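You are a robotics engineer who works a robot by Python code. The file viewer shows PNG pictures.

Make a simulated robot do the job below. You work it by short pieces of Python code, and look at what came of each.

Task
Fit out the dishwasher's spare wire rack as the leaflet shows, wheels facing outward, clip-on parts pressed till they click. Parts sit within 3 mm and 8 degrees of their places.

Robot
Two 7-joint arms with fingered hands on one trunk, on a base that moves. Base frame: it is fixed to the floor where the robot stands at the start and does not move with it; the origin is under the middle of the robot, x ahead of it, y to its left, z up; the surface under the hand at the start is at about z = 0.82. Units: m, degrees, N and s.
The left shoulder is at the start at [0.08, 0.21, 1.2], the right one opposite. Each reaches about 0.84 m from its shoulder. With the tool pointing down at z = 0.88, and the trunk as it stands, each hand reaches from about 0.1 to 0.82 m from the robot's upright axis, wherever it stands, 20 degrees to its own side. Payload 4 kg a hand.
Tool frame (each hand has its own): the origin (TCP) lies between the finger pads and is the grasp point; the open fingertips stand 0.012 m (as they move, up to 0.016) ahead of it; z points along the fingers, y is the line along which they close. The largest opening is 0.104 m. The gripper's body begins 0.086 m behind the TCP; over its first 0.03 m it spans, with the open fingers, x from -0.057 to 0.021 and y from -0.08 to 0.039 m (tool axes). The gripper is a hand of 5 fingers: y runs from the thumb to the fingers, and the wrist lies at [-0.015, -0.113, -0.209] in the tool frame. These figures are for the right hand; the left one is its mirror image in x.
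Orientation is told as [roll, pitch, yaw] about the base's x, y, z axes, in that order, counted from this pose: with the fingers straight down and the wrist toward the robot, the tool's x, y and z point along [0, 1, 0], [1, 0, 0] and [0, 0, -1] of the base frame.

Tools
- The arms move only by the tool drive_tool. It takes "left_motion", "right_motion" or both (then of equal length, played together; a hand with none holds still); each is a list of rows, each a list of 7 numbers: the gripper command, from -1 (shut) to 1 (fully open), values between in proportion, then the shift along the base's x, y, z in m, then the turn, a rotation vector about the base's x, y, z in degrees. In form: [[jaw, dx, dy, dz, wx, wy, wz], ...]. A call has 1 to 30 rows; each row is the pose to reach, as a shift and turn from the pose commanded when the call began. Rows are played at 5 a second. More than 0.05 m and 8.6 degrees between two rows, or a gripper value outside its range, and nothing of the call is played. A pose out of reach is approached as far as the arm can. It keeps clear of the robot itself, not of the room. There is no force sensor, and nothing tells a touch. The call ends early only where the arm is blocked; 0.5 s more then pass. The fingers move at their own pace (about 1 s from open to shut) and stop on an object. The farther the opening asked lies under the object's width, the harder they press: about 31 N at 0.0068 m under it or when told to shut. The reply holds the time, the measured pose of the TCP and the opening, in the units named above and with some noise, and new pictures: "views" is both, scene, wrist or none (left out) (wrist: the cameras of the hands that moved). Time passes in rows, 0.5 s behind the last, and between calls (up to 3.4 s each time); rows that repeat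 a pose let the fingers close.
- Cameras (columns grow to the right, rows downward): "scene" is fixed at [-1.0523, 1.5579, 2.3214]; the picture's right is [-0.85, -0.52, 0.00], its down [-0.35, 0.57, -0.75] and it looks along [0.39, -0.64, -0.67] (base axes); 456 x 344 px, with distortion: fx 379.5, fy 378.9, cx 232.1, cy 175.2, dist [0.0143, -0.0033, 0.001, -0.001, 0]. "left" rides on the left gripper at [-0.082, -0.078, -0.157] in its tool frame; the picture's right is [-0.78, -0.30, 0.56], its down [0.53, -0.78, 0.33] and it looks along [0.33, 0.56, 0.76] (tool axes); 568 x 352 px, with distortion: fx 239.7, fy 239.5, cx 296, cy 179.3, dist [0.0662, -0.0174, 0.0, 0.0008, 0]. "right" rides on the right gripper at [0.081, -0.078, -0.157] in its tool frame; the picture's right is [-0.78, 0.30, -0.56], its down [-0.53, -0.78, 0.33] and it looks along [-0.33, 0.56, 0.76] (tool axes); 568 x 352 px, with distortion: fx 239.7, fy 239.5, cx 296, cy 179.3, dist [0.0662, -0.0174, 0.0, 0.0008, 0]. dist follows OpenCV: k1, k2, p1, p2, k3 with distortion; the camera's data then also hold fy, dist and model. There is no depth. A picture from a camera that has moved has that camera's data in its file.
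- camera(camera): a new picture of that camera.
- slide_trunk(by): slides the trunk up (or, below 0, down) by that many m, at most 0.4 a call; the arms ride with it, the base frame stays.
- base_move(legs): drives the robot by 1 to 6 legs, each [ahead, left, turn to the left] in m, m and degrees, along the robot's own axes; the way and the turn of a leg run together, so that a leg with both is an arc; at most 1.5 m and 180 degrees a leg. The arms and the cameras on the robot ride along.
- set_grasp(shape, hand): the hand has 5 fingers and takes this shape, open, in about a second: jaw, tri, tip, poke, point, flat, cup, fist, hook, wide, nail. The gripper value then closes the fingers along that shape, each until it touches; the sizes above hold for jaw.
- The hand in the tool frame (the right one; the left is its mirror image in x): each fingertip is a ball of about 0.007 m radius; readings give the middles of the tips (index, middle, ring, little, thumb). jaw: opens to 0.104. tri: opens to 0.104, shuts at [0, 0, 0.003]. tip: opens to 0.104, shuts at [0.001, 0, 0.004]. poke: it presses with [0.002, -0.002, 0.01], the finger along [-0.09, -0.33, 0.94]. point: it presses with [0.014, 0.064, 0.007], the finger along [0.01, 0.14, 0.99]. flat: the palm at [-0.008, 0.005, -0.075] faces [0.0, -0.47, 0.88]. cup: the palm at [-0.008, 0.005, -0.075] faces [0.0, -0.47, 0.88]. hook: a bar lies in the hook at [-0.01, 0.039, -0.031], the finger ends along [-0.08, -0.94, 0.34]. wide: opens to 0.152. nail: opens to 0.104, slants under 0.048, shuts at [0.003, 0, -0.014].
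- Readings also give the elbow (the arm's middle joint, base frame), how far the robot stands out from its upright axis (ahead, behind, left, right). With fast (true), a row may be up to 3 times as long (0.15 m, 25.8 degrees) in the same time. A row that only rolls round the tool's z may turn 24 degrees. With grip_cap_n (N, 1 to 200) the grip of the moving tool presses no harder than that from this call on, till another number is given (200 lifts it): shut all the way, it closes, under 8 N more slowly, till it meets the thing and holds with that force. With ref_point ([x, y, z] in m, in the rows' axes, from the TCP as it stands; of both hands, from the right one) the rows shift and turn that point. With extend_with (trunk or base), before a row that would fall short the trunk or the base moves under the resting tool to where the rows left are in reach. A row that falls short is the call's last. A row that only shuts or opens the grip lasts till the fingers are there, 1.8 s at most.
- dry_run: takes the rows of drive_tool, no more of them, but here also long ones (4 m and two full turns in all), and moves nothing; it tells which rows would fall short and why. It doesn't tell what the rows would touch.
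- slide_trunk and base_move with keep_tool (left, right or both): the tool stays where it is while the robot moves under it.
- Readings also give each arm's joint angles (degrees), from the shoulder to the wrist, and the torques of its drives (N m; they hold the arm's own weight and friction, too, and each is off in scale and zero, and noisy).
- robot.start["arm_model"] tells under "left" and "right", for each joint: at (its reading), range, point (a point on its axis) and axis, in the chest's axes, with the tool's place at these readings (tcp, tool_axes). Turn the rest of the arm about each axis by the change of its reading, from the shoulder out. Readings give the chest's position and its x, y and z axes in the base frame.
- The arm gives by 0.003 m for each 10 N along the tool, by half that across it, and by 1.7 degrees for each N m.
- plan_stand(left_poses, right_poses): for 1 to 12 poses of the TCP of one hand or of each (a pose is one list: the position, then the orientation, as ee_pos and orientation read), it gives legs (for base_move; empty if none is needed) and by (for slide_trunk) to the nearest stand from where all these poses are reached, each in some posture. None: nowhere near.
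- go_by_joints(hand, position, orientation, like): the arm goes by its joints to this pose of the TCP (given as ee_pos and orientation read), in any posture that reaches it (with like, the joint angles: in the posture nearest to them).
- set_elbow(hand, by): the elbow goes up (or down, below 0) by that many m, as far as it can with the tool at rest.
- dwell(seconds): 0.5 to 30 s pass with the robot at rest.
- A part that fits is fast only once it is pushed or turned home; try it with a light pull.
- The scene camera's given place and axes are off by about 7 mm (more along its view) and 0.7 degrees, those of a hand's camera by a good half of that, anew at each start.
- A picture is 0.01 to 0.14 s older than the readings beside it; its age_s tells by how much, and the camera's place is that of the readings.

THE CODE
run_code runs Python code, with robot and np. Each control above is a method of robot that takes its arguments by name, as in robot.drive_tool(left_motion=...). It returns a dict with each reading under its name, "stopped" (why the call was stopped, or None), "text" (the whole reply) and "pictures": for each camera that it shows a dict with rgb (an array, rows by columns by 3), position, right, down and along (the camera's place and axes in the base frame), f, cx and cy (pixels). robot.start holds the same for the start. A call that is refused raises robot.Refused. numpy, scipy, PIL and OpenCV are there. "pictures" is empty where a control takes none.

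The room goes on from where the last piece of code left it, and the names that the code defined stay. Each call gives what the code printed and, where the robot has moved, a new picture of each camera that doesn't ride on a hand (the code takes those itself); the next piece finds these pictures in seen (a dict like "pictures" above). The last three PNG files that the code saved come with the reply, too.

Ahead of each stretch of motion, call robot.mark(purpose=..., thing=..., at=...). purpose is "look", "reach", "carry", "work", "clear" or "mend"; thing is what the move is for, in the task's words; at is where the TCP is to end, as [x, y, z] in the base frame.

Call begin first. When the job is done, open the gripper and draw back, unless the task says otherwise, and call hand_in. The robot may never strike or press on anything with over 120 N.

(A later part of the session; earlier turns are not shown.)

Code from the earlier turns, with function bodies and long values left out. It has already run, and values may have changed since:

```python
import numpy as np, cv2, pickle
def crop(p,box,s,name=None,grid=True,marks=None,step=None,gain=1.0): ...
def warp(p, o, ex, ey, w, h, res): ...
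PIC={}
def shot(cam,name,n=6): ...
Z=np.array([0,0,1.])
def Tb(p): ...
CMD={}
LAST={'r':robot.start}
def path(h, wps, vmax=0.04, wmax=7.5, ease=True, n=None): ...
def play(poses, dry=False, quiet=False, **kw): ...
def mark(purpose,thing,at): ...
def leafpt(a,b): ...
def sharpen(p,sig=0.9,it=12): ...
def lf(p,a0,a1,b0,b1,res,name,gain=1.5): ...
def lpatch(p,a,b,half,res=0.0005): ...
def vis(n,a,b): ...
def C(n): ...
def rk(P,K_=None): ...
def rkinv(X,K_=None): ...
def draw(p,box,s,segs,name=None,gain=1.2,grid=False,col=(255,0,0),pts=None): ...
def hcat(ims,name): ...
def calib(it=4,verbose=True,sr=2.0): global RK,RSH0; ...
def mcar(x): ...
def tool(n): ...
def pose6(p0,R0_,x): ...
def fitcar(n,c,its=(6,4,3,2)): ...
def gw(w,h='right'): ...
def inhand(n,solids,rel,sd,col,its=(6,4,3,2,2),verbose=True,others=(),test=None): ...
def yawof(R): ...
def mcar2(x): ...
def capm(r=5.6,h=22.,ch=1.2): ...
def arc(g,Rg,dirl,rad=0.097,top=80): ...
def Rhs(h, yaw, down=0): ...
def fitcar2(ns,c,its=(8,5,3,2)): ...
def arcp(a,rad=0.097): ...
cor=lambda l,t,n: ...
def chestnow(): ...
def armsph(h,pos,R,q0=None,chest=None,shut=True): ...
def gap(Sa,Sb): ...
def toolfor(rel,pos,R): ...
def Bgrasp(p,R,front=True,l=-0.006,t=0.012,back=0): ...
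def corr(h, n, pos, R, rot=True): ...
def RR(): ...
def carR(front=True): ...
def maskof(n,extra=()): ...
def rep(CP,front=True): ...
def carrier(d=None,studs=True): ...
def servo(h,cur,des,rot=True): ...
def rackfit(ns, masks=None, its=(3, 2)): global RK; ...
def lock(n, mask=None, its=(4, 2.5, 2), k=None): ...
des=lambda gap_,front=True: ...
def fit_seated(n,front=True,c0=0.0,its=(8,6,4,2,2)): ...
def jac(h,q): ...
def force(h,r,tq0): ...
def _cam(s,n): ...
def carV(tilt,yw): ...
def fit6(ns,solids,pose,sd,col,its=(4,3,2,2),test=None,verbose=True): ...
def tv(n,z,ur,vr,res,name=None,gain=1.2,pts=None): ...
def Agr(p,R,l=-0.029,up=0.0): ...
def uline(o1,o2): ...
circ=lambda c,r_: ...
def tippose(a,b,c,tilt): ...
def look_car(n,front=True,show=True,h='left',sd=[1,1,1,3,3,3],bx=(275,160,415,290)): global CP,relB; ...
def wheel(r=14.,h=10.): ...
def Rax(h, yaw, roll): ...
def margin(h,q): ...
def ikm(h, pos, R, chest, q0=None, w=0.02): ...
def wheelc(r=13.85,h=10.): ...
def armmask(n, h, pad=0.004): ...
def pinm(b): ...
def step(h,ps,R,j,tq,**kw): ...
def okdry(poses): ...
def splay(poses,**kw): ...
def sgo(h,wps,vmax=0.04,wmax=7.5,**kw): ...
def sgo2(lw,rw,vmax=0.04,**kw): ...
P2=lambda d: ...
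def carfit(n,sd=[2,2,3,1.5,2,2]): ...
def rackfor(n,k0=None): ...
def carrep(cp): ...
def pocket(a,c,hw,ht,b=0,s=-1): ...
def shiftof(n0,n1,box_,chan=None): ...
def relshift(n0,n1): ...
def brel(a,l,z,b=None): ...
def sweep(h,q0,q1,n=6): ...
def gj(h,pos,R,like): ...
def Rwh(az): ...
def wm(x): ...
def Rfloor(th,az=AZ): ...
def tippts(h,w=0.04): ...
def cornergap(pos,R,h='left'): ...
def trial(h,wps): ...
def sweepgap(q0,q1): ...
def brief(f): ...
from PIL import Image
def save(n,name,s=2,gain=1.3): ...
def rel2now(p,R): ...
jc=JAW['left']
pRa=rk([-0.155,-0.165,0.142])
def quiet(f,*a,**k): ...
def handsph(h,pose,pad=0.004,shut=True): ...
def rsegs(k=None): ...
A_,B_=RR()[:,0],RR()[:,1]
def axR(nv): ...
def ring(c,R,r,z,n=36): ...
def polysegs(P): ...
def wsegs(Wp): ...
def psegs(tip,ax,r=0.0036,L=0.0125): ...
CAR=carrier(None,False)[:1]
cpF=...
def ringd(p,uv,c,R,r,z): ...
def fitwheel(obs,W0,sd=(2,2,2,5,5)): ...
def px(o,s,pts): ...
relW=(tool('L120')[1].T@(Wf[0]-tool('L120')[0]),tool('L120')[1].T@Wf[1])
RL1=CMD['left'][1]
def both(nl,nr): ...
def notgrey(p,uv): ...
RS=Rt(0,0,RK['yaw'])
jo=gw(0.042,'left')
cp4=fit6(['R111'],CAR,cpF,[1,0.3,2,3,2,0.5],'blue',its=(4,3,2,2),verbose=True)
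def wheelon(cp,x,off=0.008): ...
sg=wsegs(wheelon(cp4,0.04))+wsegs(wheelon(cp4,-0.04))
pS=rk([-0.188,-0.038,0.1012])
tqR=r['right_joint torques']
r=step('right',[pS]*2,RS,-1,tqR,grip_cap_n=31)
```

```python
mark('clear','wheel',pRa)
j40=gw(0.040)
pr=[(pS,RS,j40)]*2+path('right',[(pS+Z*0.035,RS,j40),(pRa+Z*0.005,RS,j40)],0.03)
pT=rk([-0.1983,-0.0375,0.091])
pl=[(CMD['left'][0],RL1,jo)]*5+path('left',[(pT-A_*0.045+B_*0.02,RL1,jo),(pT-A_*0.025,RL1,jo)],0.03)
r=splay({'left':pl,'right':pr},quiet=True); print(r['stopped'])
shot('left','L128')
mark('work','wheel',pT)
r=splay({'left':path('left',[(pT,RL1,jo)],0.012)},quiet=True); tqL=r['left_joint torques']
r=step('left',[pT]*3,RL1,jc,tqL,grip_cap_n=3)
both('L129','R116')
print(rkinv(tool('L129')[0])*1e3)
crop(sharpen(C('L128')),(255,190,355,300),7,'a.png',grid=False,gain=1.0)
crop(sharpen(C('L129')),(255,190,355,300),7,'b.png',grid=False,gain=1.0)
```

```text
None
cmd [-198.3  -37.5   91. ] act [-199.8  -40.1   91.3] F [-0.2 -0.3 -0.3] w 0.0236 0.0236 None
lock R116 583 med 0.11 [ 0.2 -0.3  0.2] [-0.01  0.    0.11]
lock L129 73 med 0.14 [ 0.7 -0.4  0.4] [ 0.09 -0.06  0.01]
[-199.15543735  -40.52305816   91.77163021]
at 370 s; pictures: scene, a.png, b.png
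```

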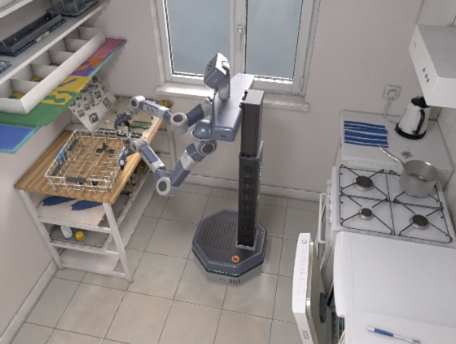

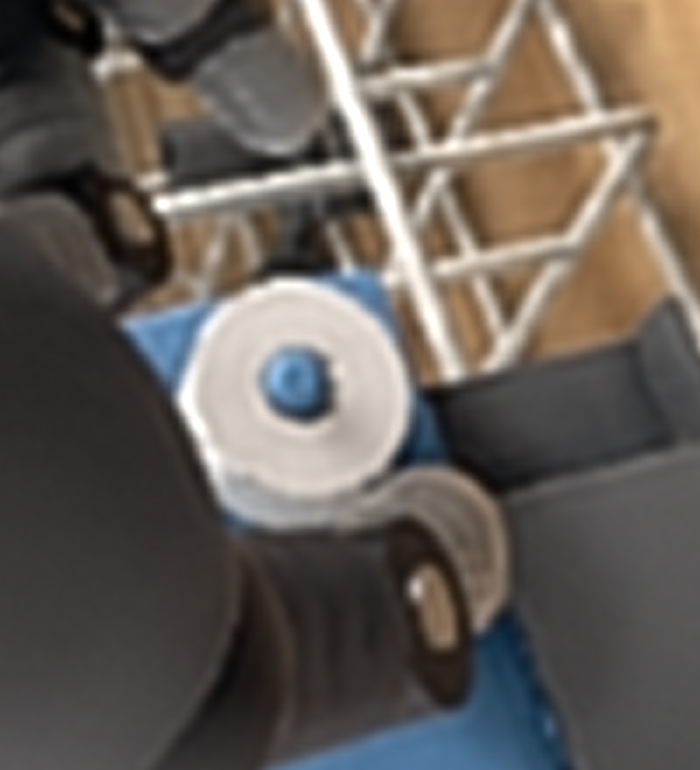

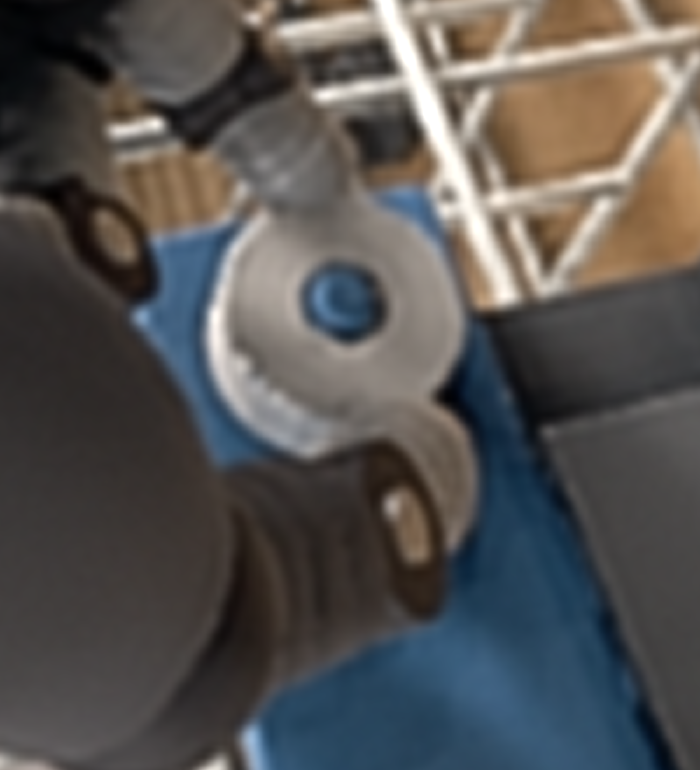

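```python
r=step('left',[pT-A_*0.002,pT-A_*0.004],RL1,jc,tqL)
both('L130','R117')
crop(sharpen(C('L130')),(255,190,355,300),7,'a.png',grid=False,gain=1.0)
print(rkinv(tool('L130')[0])*1e3)
hcat([crop(C('R116'),(0,100,140,240),5,None,grid=False,gain=0.9),crop(C('R117'),(0,100,140,240),5,None,grid=False,gain=0.9)],'b.png')
```

```text
cmd [-202.3  -37.5   91. ] act [-203.8  -39.3   91.4] F [ 0.5 -0.3 -0.7] w 0.0236 0.0236 None
lock R117 585 med 0.1 [ 0.2 -0.3  0.2] [-0.   -0.    0.11]
lock L130 61 med 0.11 [ 0.6 -0.4  0. ] [0.02 0.01 0.03]
[-203.27749627  -39.84339305   91.44413675]
at 371 s; pictures: scene, a.png, b.png
```

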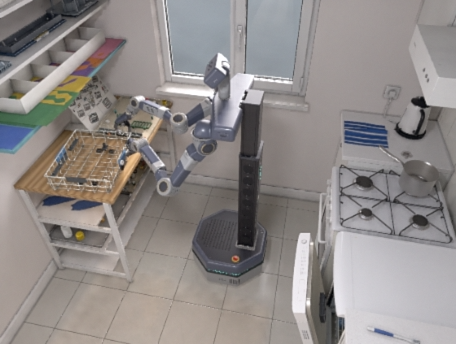

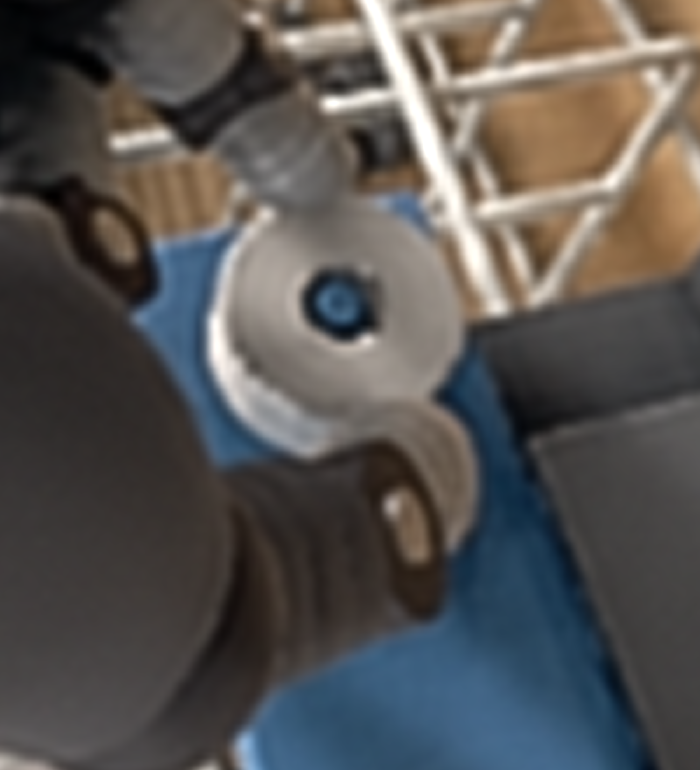

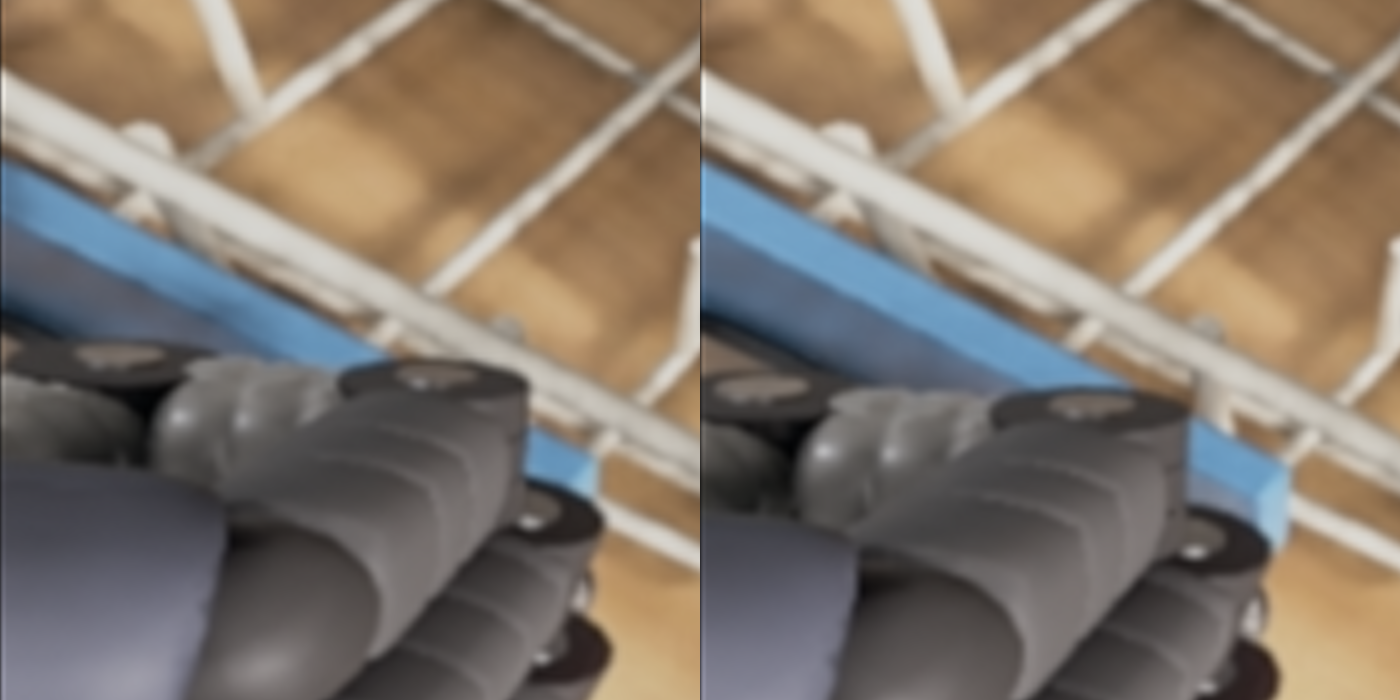

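```python
print(' '.join(PIC.keys()))
def facev(n,c,nv,half=0.020,res=0.0001,gain=1.0):
    nv=np.array(nv); ex=np.cross(Z,nv); ex/=np.linalg.norm(ex); ey=-Z
    g=warp(sharpen(C(n)),c-ex*half-ey*half,ex,ey,2*half,2*half,res)
    g=np.asarray(g,float); lo,hi=np.percentile(g,[30,99.5]); return Image.fromarray(np.clip((g-lo)/(hi-lo)*255,0,255).astype(np.uint8))
ims=[facev('L128',rk([-0.198,-0.0395,0.0883]),-A_),facev('L124',rk([-0.198,-0.0395,0.0883]),-A_),facev('L127',rk([-0.198,0.0405,0.0893]),-A_)]
hcat(ims,'a.png')
```

```text
S0 L0 R0 L1 R1 L2 L3 R2 L4 R3 R4 R5 R6 R7 R8 R8b R9 R10 R11 R12 L5 R13 L6 R14 R15 L7 R16 L8 R17 L9 L10 L11 R18 L12 R19 L13 L14 L15 L16 L17 L18 L19 L20 L21 L22 L23 L24 R20 R21 R22 L25 R23 L26 S1 R24 L27 R25 R26 R27 R28 L28 L29 R29 L30 L31 L32 L33 L34 L35 L36 L37 L38 L39 L40 L41 L42 L43 L44 L45 S2 L46 R30 R31 L47 R32 R33 L48 R34 L49 R35 L50 R36 L51 R37 L52 R38 L53 R39 L54 R40 L55 R41 L56 R42 L57 R43 L58 L59 R44 R45 R46 R47 R48 L60 R49 L61 R50 L62 R51 L63 R52 R53 L64 R54 L65 R55 L66 R56 L67 R57 L68 R58 L69 R59 L70 R60 L71 R61 L72 R62 L73 R63 L74 R64 L75 R65 L76 R66 L77 R67 L78 R68 L79 R69 L80 R70 L81 R71 L82 R72 L83 R73 L84 R74 L85 R75 L86 R76 L87 R77 L88 R78 L89 R79 L90 R80 L91 R81 L92 R82 L93 R83 L94 R83_0 R83_1 L95 R84 R84_0 R84_1 L96 R85 R85_0 R85_1 L97 R86 R87 L98 R88 L99 R89 L100 R90 R91 L101 R92 L102 R93 L103 R94 L104 R95 R95_0 R95_1 L105 R96 R97 R98 S3 R99 L106 S4 L107 R100 L108 L109 R101 L110 R102 L111 R103 L112 R104 L113 L114 L115 L116 L117 R105 S5 L118 L119 R106 L120 R107 L121 R108 L122 R109 L123 R110 L124 L125 R111 R112 L126 R113 R114 L127 R115 L128 L129 R116 L130 R117
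at 371 s; pictures: a.png
```

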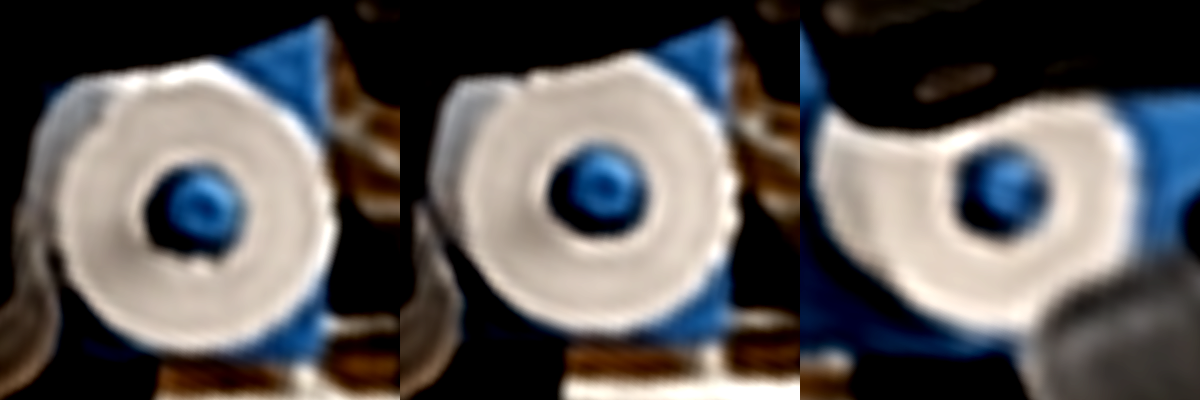

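```python
from PIL import ImageDraw
def sheet(ns,box_,s,cols,name,gain=1.0):
    w,h=(box_[2]-box_[0])*s,(box_[3]-box_[1])*s; w,h=int(w),int(h)
    im=Image.new('RGB',(w*cols,h*((len(ns)+cols-1)//cols)))
    for i,n in enumerate(ns):
        a=Image.fromarray(np.clip(PIC[n]['rgb']*gain,0,255).astype(np.uint8)).crop(box_).resize((w,h),Image.LANCZOS)
        ImageDraw.Draw(a).text((2,2),n,fill=(255,0,0)); im.paste(a,((i%cols)*w,(i//cols)*h))
    im.save(name)
sheet(['L%d'%i for i in range(58,83)],(0,0,568,352),0.5,5,'a.png')
sheet(['R%d'%i for i in range(46,71)],(0,0,568,352),0.5,5,'b.png')
for i in range(47,99):
    n='R%d'%i
    if n in PIC: print(n,(rkinv(tool(n)[0])*1e3).round(0),end='; ')
```

```text
R47 [-144. -359.  175.]; R48 [-251.  -35.   87.]; R49 [-214.  -33.   89.]; R50 [-205.  -33.   89.]; R51 [-214.  -33.   89.]; R52 [-227.  -31.   90.]; R53 [-202.  -32.   89.]; R54 [-212.  -34.   90.]; R55 [-222.  -33.   89.]; R56 [-213.  -31.   89.]; R57 [-211.  -31.   89.]; R58 [-222.  -32.   90.]; R59 [-210.  -35.   88.]; R60 [-216.  -34.   89.]; R61 [-252.  -36.   87.]; R62 [-250.  -35.   88.]; R63 [-212.  -37.   89.]; R64 [-210.  -36.   90.]; R65 [-206.  -36.   89.]; R66 [-225.  -36.   87.]; R67 [-213.  -35.   89.]; R68 [-210.  -36.   90.]; R69 [-209.  -36.   91.]; R70 [-217.  -35.   89.]; R71 [-201.  -37.   88.]; R72 [-205.  -38.   88.]; R73 [-207.  -37.   88.]; R74 [-205.  -37.   94.]; R75 [-204.  -38.   99.]; R76 [-204.  -40.  108.]; R77 [-206.  -37.  113.]; R78 [-229.  -40.  103.]; R79 [-229.  -40.  103.]; R80 [-229.  -39.  103.]; R81 [-230.  -39.  105.]; R82 [-217.  -39.   90.]; R83 [-218.  -39.   90.]; R84 [-218.  -40.   90.]; R85 [-218.  -39.   90.]; R86 [-219.  -41.   89.]; R87 [-211.  -39.   91.]; R88 [-211.  -38.   90.]; R89 [-210.  -39.   90.]; R90 [-213.  -41.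   88.]; R91 [-200.  -39.   88.]; R92 [-202.  -38.   88.]; R93 [-200.  -38.   89.]; R94 [-201.  -39.   93.]; R95 [-230.  -38.   91.]; R96 [-210.  -36.   93.]; R97 [-207.  -36.   93.]; R98 [-201.  -37.   95.];
at 371 s; pictures: a.png, b.png
```

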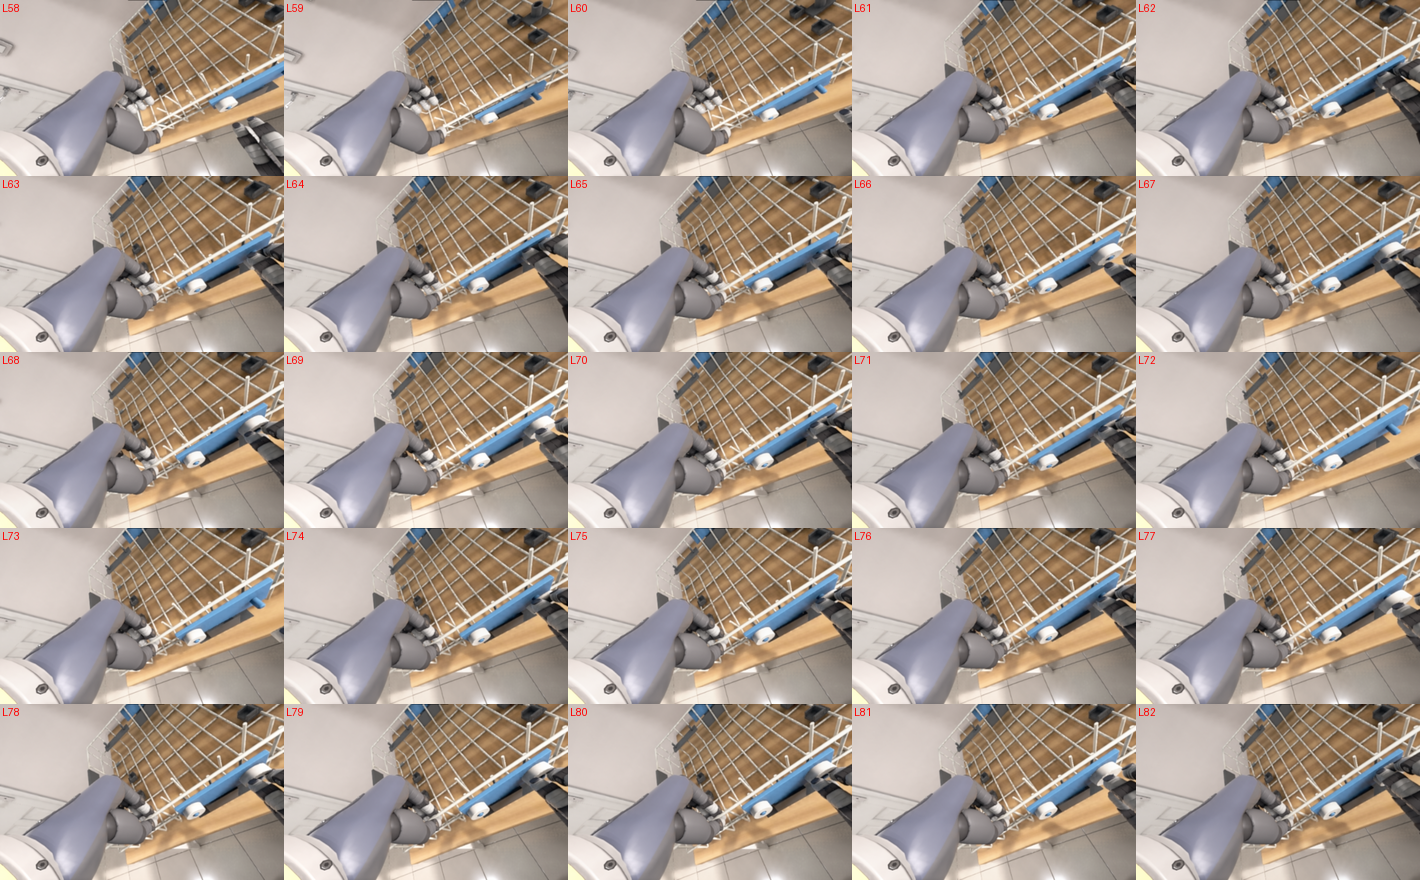

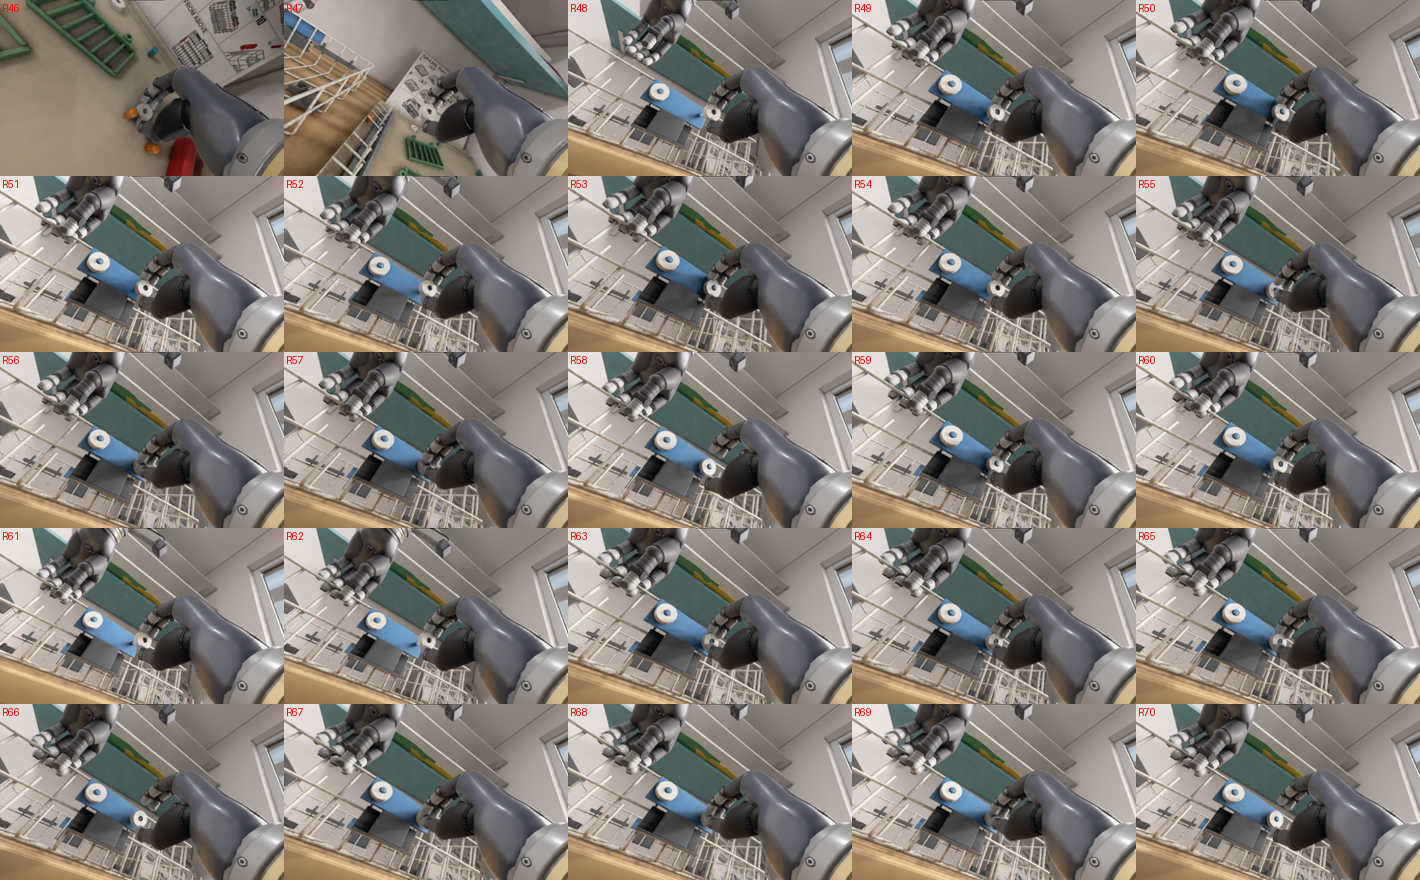

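```python
for i in range(30,46):
    n='R%d'%i
    if n in PIC: print(n,(Tb(tool(n)[0])*1e3).round(1),end='; ')
sheet(['R%d'%i for i in range(32,44)],(200,150,360,290),2.2,4,'a.png')
sheet(['L%d'%i for i in range(47,59)],(400,100,568,260),2.1,4,'b.png')
```

```text
R30 [ 645.4 -232.4  899.2]; R31 [ 645.9 -232.1  836.6]; R32 [ 645.7 -233.7  835.3]; R33 [ 645.6 -232.9  896.5]; R34 [431.1 327.2 910.2]; R35 [460.6 331.1 908.4]; R36 [473.  333.8 909.1]; R37 [474.6 334.2 908.9]; R38 [478.2 336.4 909.7]; R39 [478.4 336.4 909.5]; R40 [476.2 335.  909.4]; R41 [472.3 334.  909.9]; R42 [472.3 333.4 912.9]; R43 [438.5 330.2 909. ]; R44 [ 670.4 -262.1  939.6]; R45 [ 711.9 -333.7  871. ];
at 371 s; pictures: a.png, b.png
```

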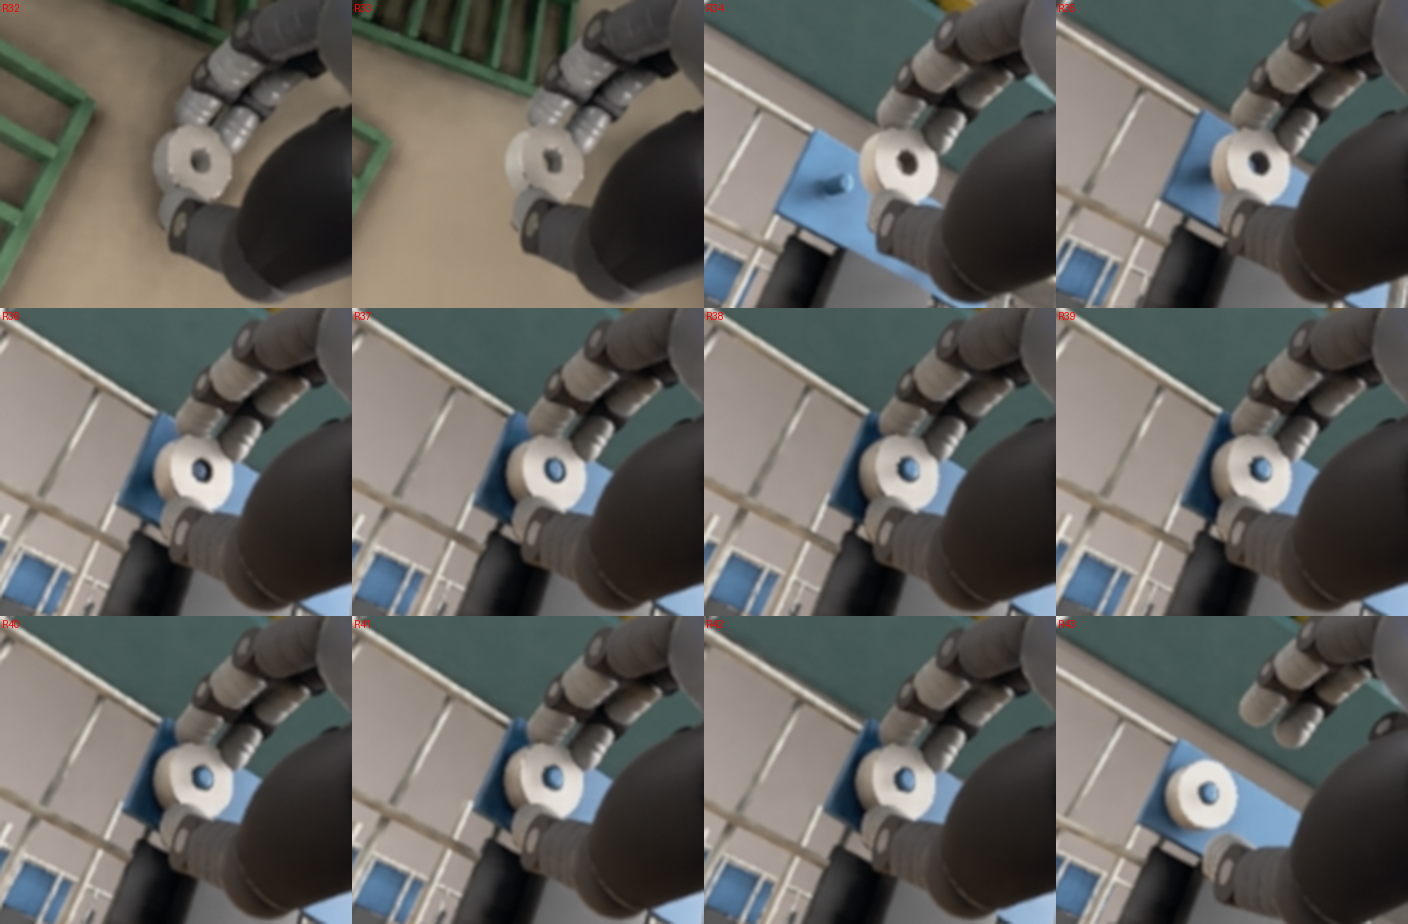

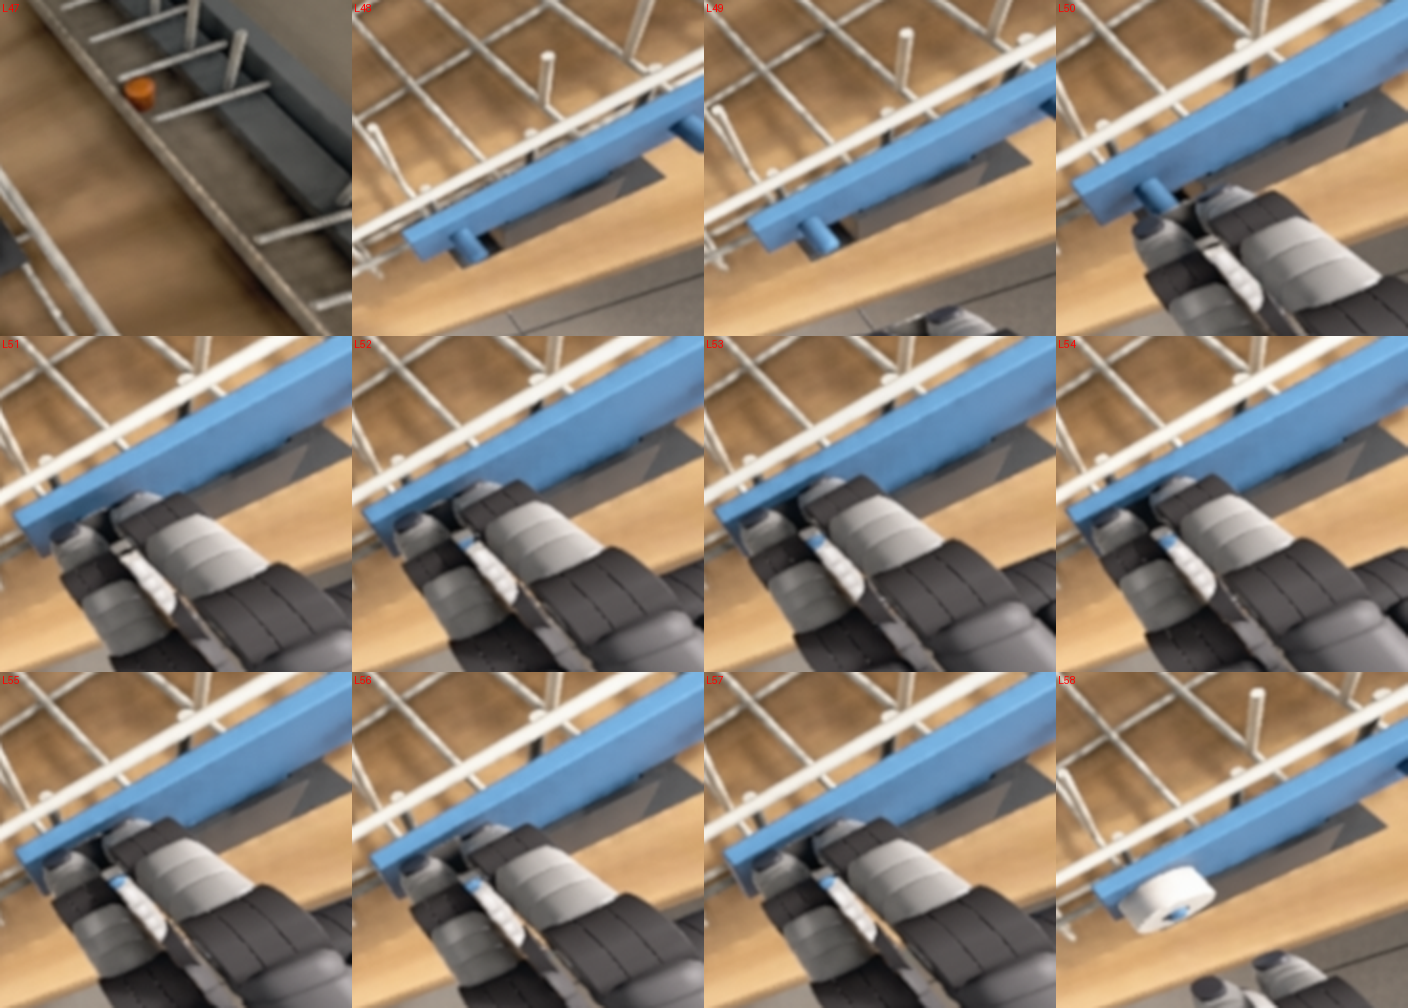

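```python
sheet(['R2','R3','R4','R5','R6','R7','R8','R8b','R9','R10','R11','R12','L2','L3','L4','L5'],(0,0,568,352),0.62,4,'a.png')
brief(lf); brief(leafpt); brief(lpatch); brief(vis)
```

```text
lf : Image fromarray|self np clip|self warp p leafpt a0, b1 call2 V unary_ne LUP unary_ne a1, a0 - b1, b0 - res call7 astype|self float call1 gain * 0 255 call3 astype|self np uint8 call1 call1 save|self name call1 return_c

leafpt : LP0 V 0.212 a - * + LUP b * + RET

lpatch : warp p leafpt a, half - b, half + call2 V unary_ne LUP unary_ne 2 half * 2 half * res call7 astype|self np float32 call1 mean|self 2 call1 =>g, g; RET

vis : PIC n [] =>p; proj p (-0.025, 0.025) get_iter da db swap build_li swap get_iter for_iter =>da; (-0.025, 0.025) get_iter get_iter for_iter =>db; leafpt a, da + b, db + call2 list_app jump_bac jump_bac swap =>db; =>da; call2 =>uv; uv 2 < any|self call0 to_bool pop_jump uv None None build_sl 0 build_tu [] 565 > any|self call0 to_bool pop_jump uv None None build_sl 1 build_tu [] 349 > any|self call0 to_bool pop_jump return_c n 'L3' bool(==) pop_jump uv None None build_sl 0 build_tu [] 320 < uv None None build_sl 1 build_tu [] 138 > & any|self call0 to_bool pop_jump return_c return_c swap swap =>db; =>da; reraise
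at 371 s; pictures: a.png
```

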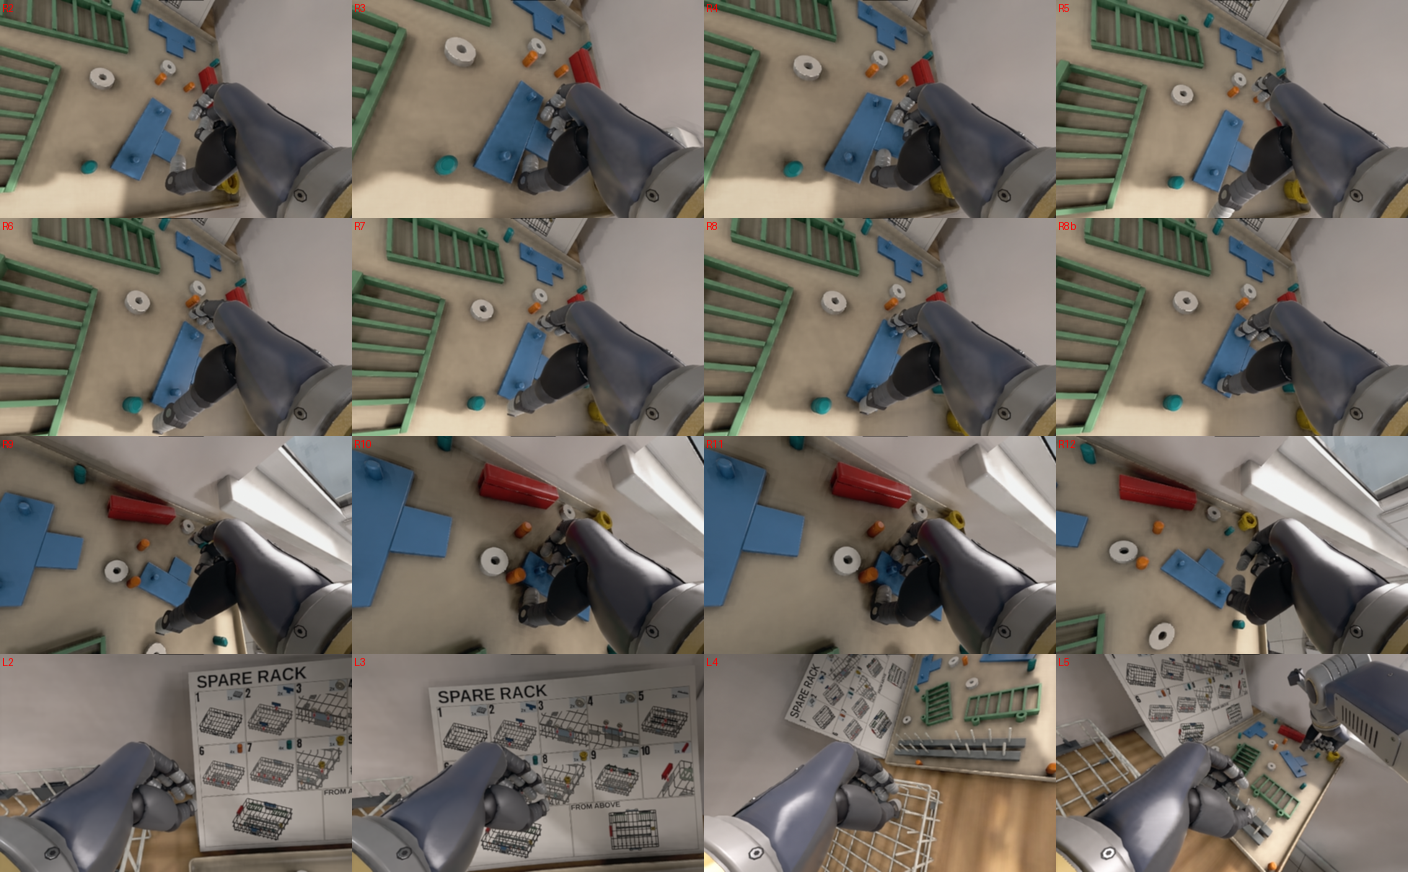

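```python
crop(sharpen(C('L3')),(205,50,445,160),6,'a.png',grid=False,gain=1.7)
hcat([crop(sharpen(C('R3')),(140,50,210,120),7,None,grid=False,gain=1.3),crop(sharpen(C('R10')),(195,165,265,235),7,None,grid=False,gain=1.3),crop(sharpen(C('R10')),(315,90,385,160),7,None,grid=False,gain=1.3)],'b.png')
crop(sharpen(C('L2')),(390,30,568,140),7,'c.png',grid=False,gain=1.7)
```

```text
at 371 s; pictures: a.png, b.png, c.png
```

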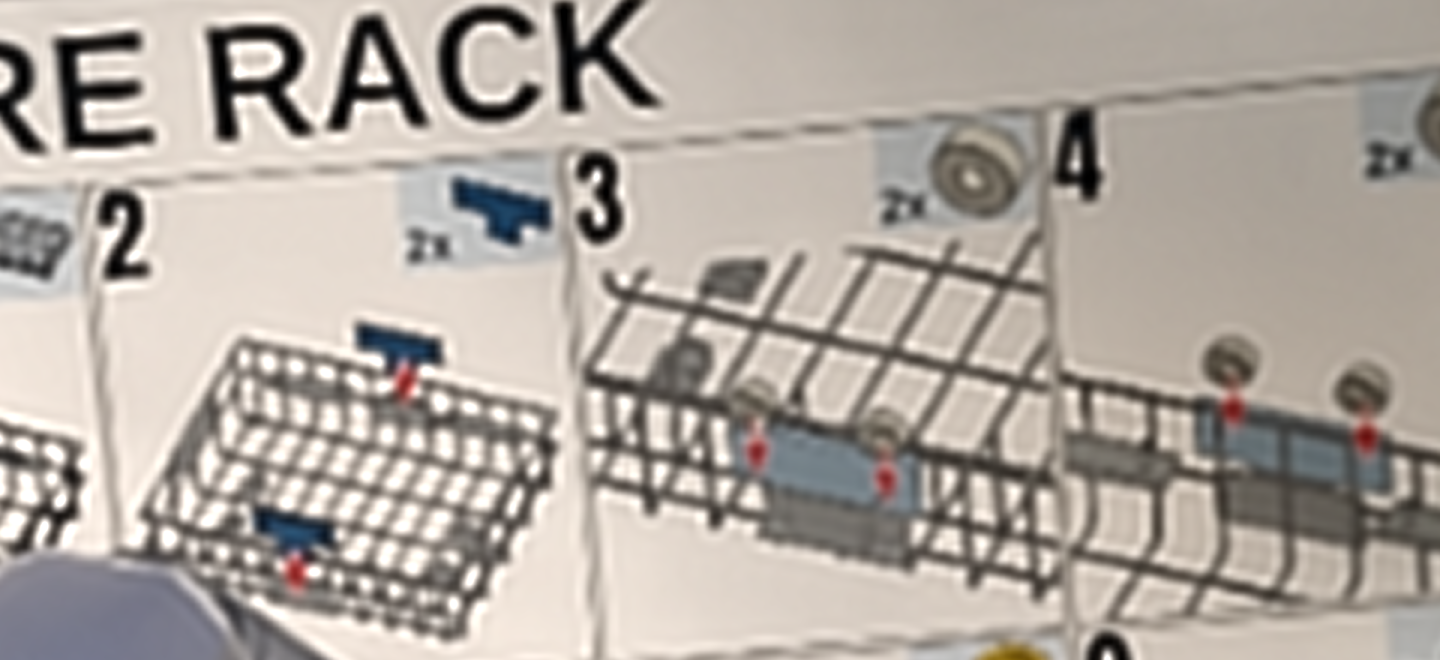

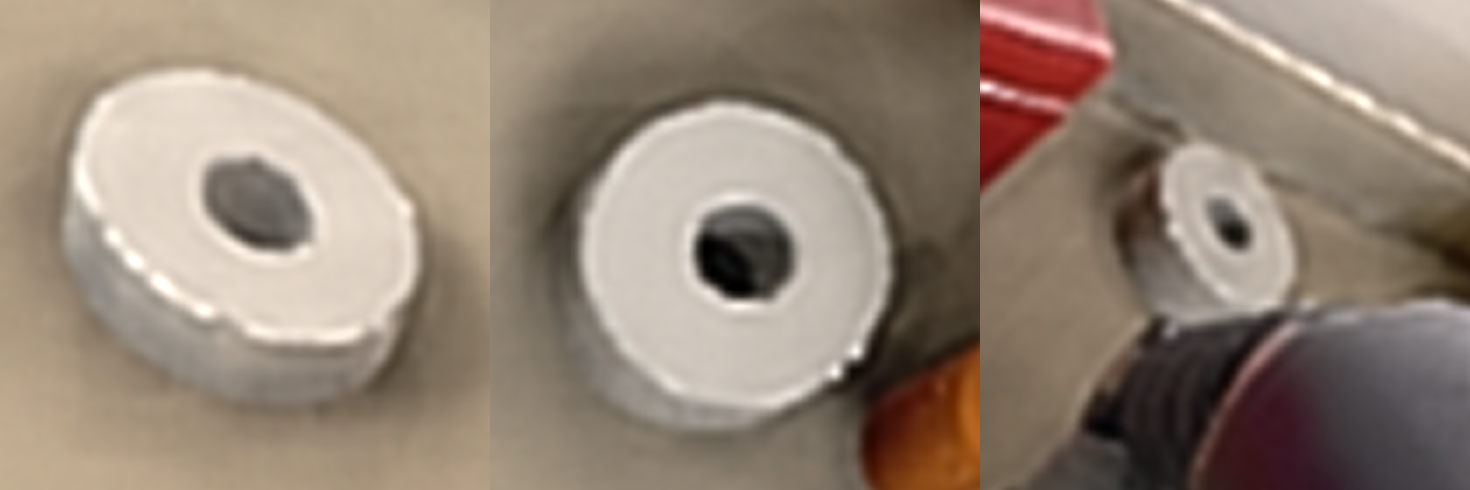

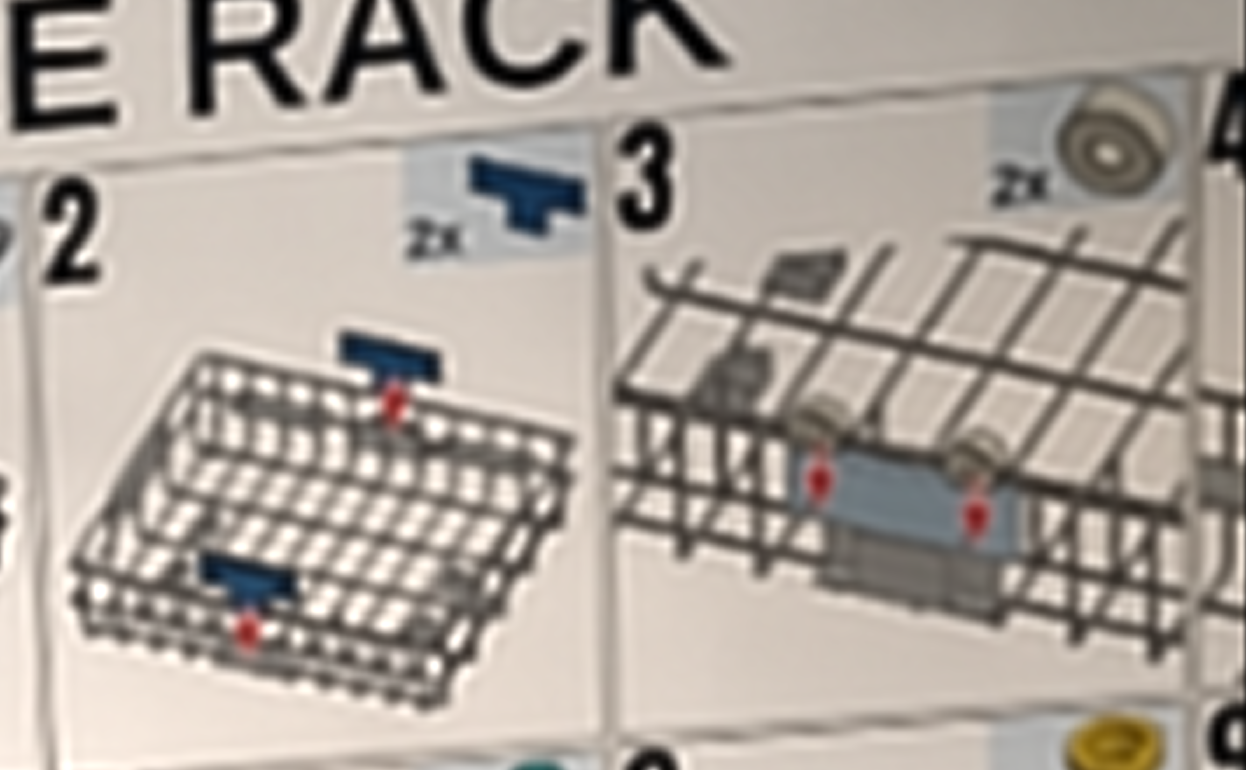

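```python
mark('mend','wheel',pT-A_*0.03)
pc=CMD['left'][0].copy(); j34=gw(0.033,'left')
pg=pc+A_*0.002-B_*0.0003-Z*0.0007
r=play({'left':[(pc,RL1,j34),(pc+A_*0.001,RL1,j34),(pg,RL1,j34),(pg,RL1,jc),(pg,RL1,jc),(pg,RL1,jc)]},quiet=True,grip_cap_n=9)
print(r['left_grip_width'],r['left_fingertips'],force('left',r,tqL))
shot('left','L131')
crop(sharpen(C('L131')),(255,190,355,300),7,'a.png',grid=False,gain=1.0)
```

```text
0.0241 [[0.0, 0.017, 0.0046], [0.0079, -0.0028, -0.0559], [0.0256, -0.0061, -0.0641], [0.0364, -0.0064, -0.069], [-0.0001, -0.0198, 0.0026]] [-0.2  0.1  0. ]
at 374 s; pictures: scene, a.png
```

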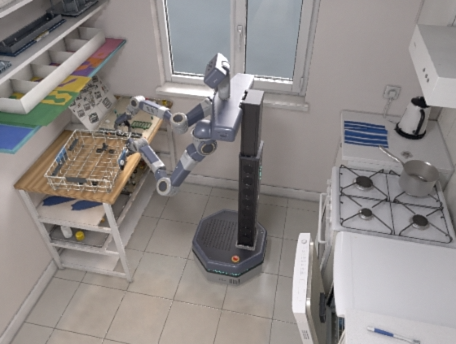

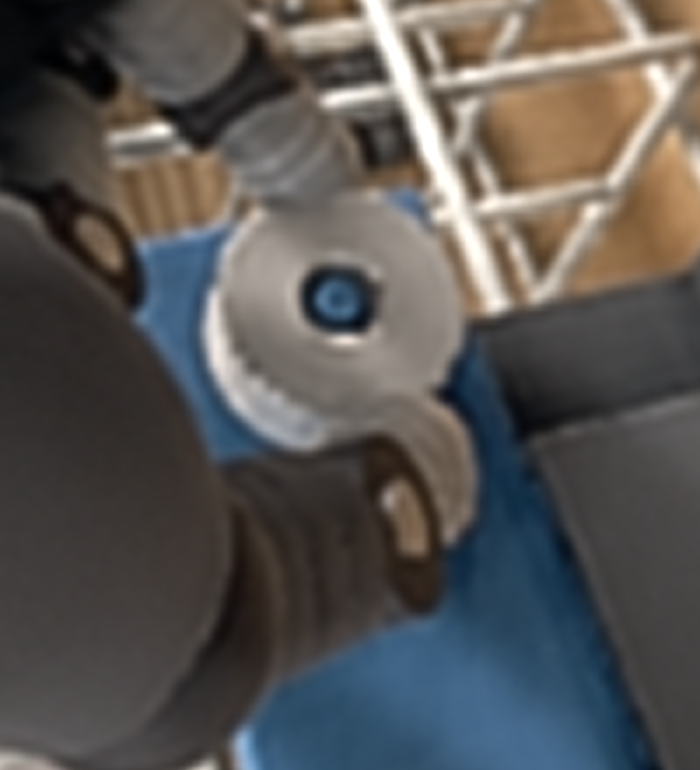

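```python
pB=rk([-0.1765,-0.140,0.111])
print(gap(armsph('left',pg+A_*0.01,RL1)[3],armsph('right',pB,RS)[3]))
j25=gw(0.025)
pl=path('left',[(pg-A_*0.030,RL1,jc)],0.008)
pr=path('right',[(pB+Z*0.02,RS,j25),(pB,RS,j25)],0.015)
r=splay({'left':pl,'right':pr},quiet=True)
tqR=r['right_joint torques']
r=step('right',[pB]*3,RS,-1,tqR,grip_cap_n=10)
tqL=r['left_joint torques']
both('L132','R118')
crop(sharpen(C('L132')),(255,190,355,300),7,'a.png',grid=False,gain=1.0)
save('R118','b.png',gain=1.0)
print(rkinv(tool('L132')[0])*1e3, rkinv(tool('L130')[0])*1e3)
```

```text
(np.float64(0.028), 14, 17)
cmd [-176.5 -140.   111. ] act [-174.7 -141.6  109.6] F [ 2.1  0.2 -3.6] w 0.0 0.0232 None
lock R118 532 med 0.11 [-0.5  0.1 -1.1] [ 0.13 -0.02  0.03]
lock L132 52 med 0.11 [0.5 0.6 0.3] [0.02 0.01 0.07]
[-230.43630585  -39.60298932   90.89123969] [-203.27749627  -39.84339305   91.44413675]
at 377 s; pictures: scene, a.png, b.png
```

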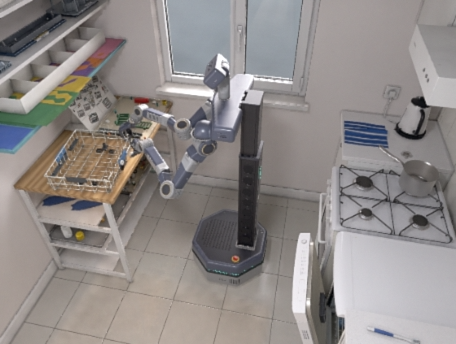

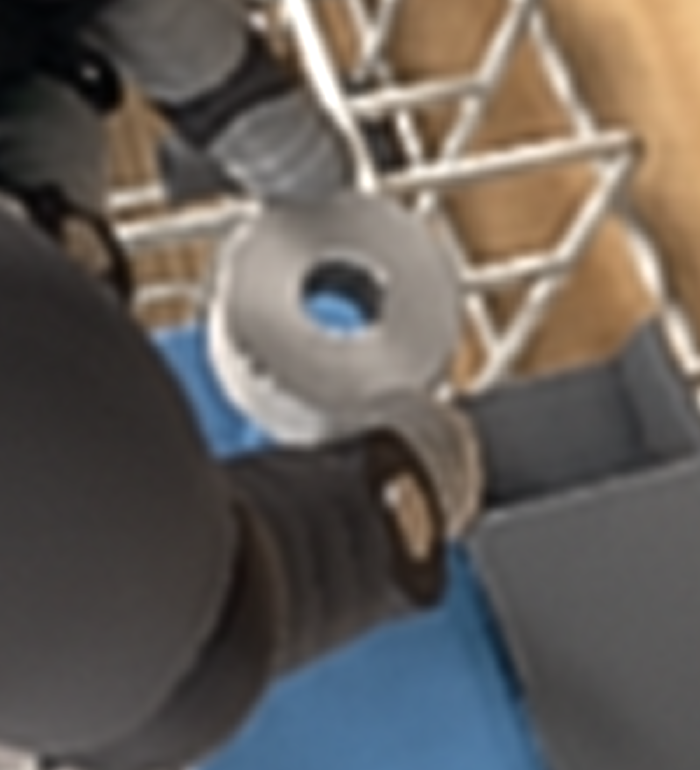

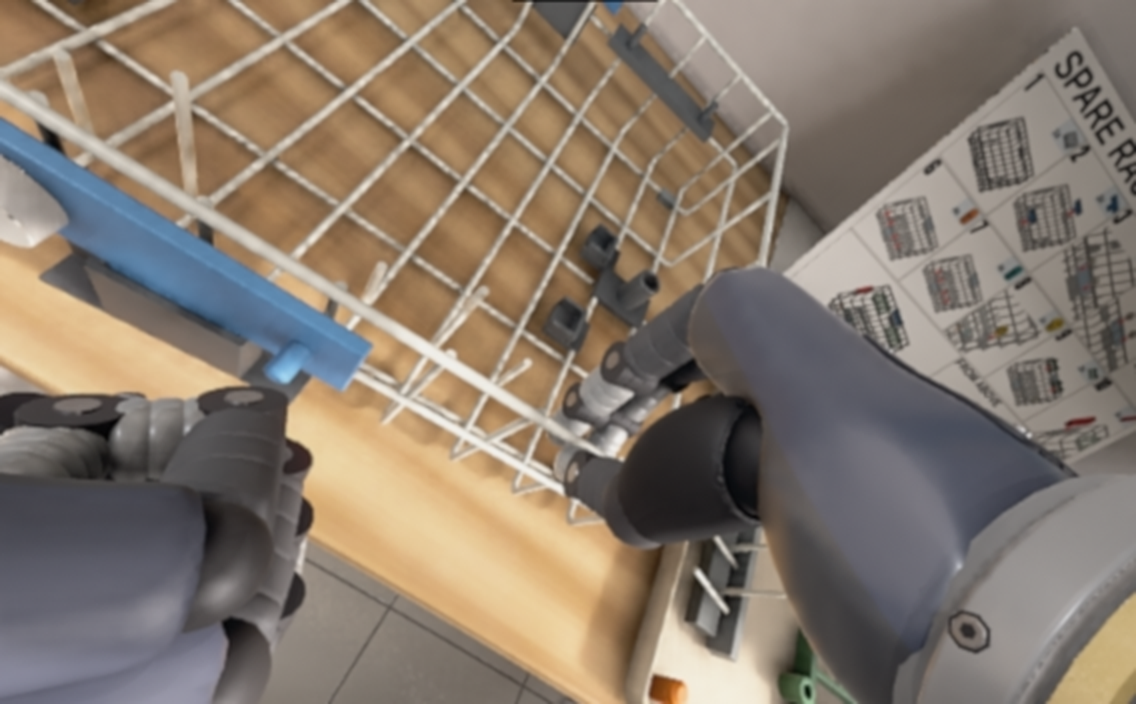

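```python
tp,tR=tool('L132'); Wp=(tp+tR@relW[0],tR@relW[1])
draw(sharpen(C('L132')),(275,205,335,265),14,wsegs(Wp),'a.png',gain=1.0)
crop(sharpen(C('L132')),(275,205,335,265),14,'b.png',grid=False,gain=1.0)
cp5=fit6(['L132','R118'],CAR,cp4,[1,1,2,3,2,0.5],'blue',its=(4,3,2,2),verbose=True); carrep(cp5)
ptip=cp5[0]+cp5[1]@np.array([0.040,0,0.0145]); pax=cp5[1][:,2]; print((rkinv(ptip)*1e3).round(1),(RR().T@pax).round(3))
```

```text
n [86, 255] med 0.25 x [ 0.37 -0.56  0.2   0.49 -0.84 -0.46] sd [0.12 0.13 0.06 0.11 0.14 0.3 ]
top [-185.2   -0.2  108.1] tongue end [-184.9    2.    34.9] rot [ 1.8 -0.2 -0.2]
[-199.7  -39.6   87.6] [-1.     0.003 -0.004]
at 377 s; pictures: a.png, b.png
```

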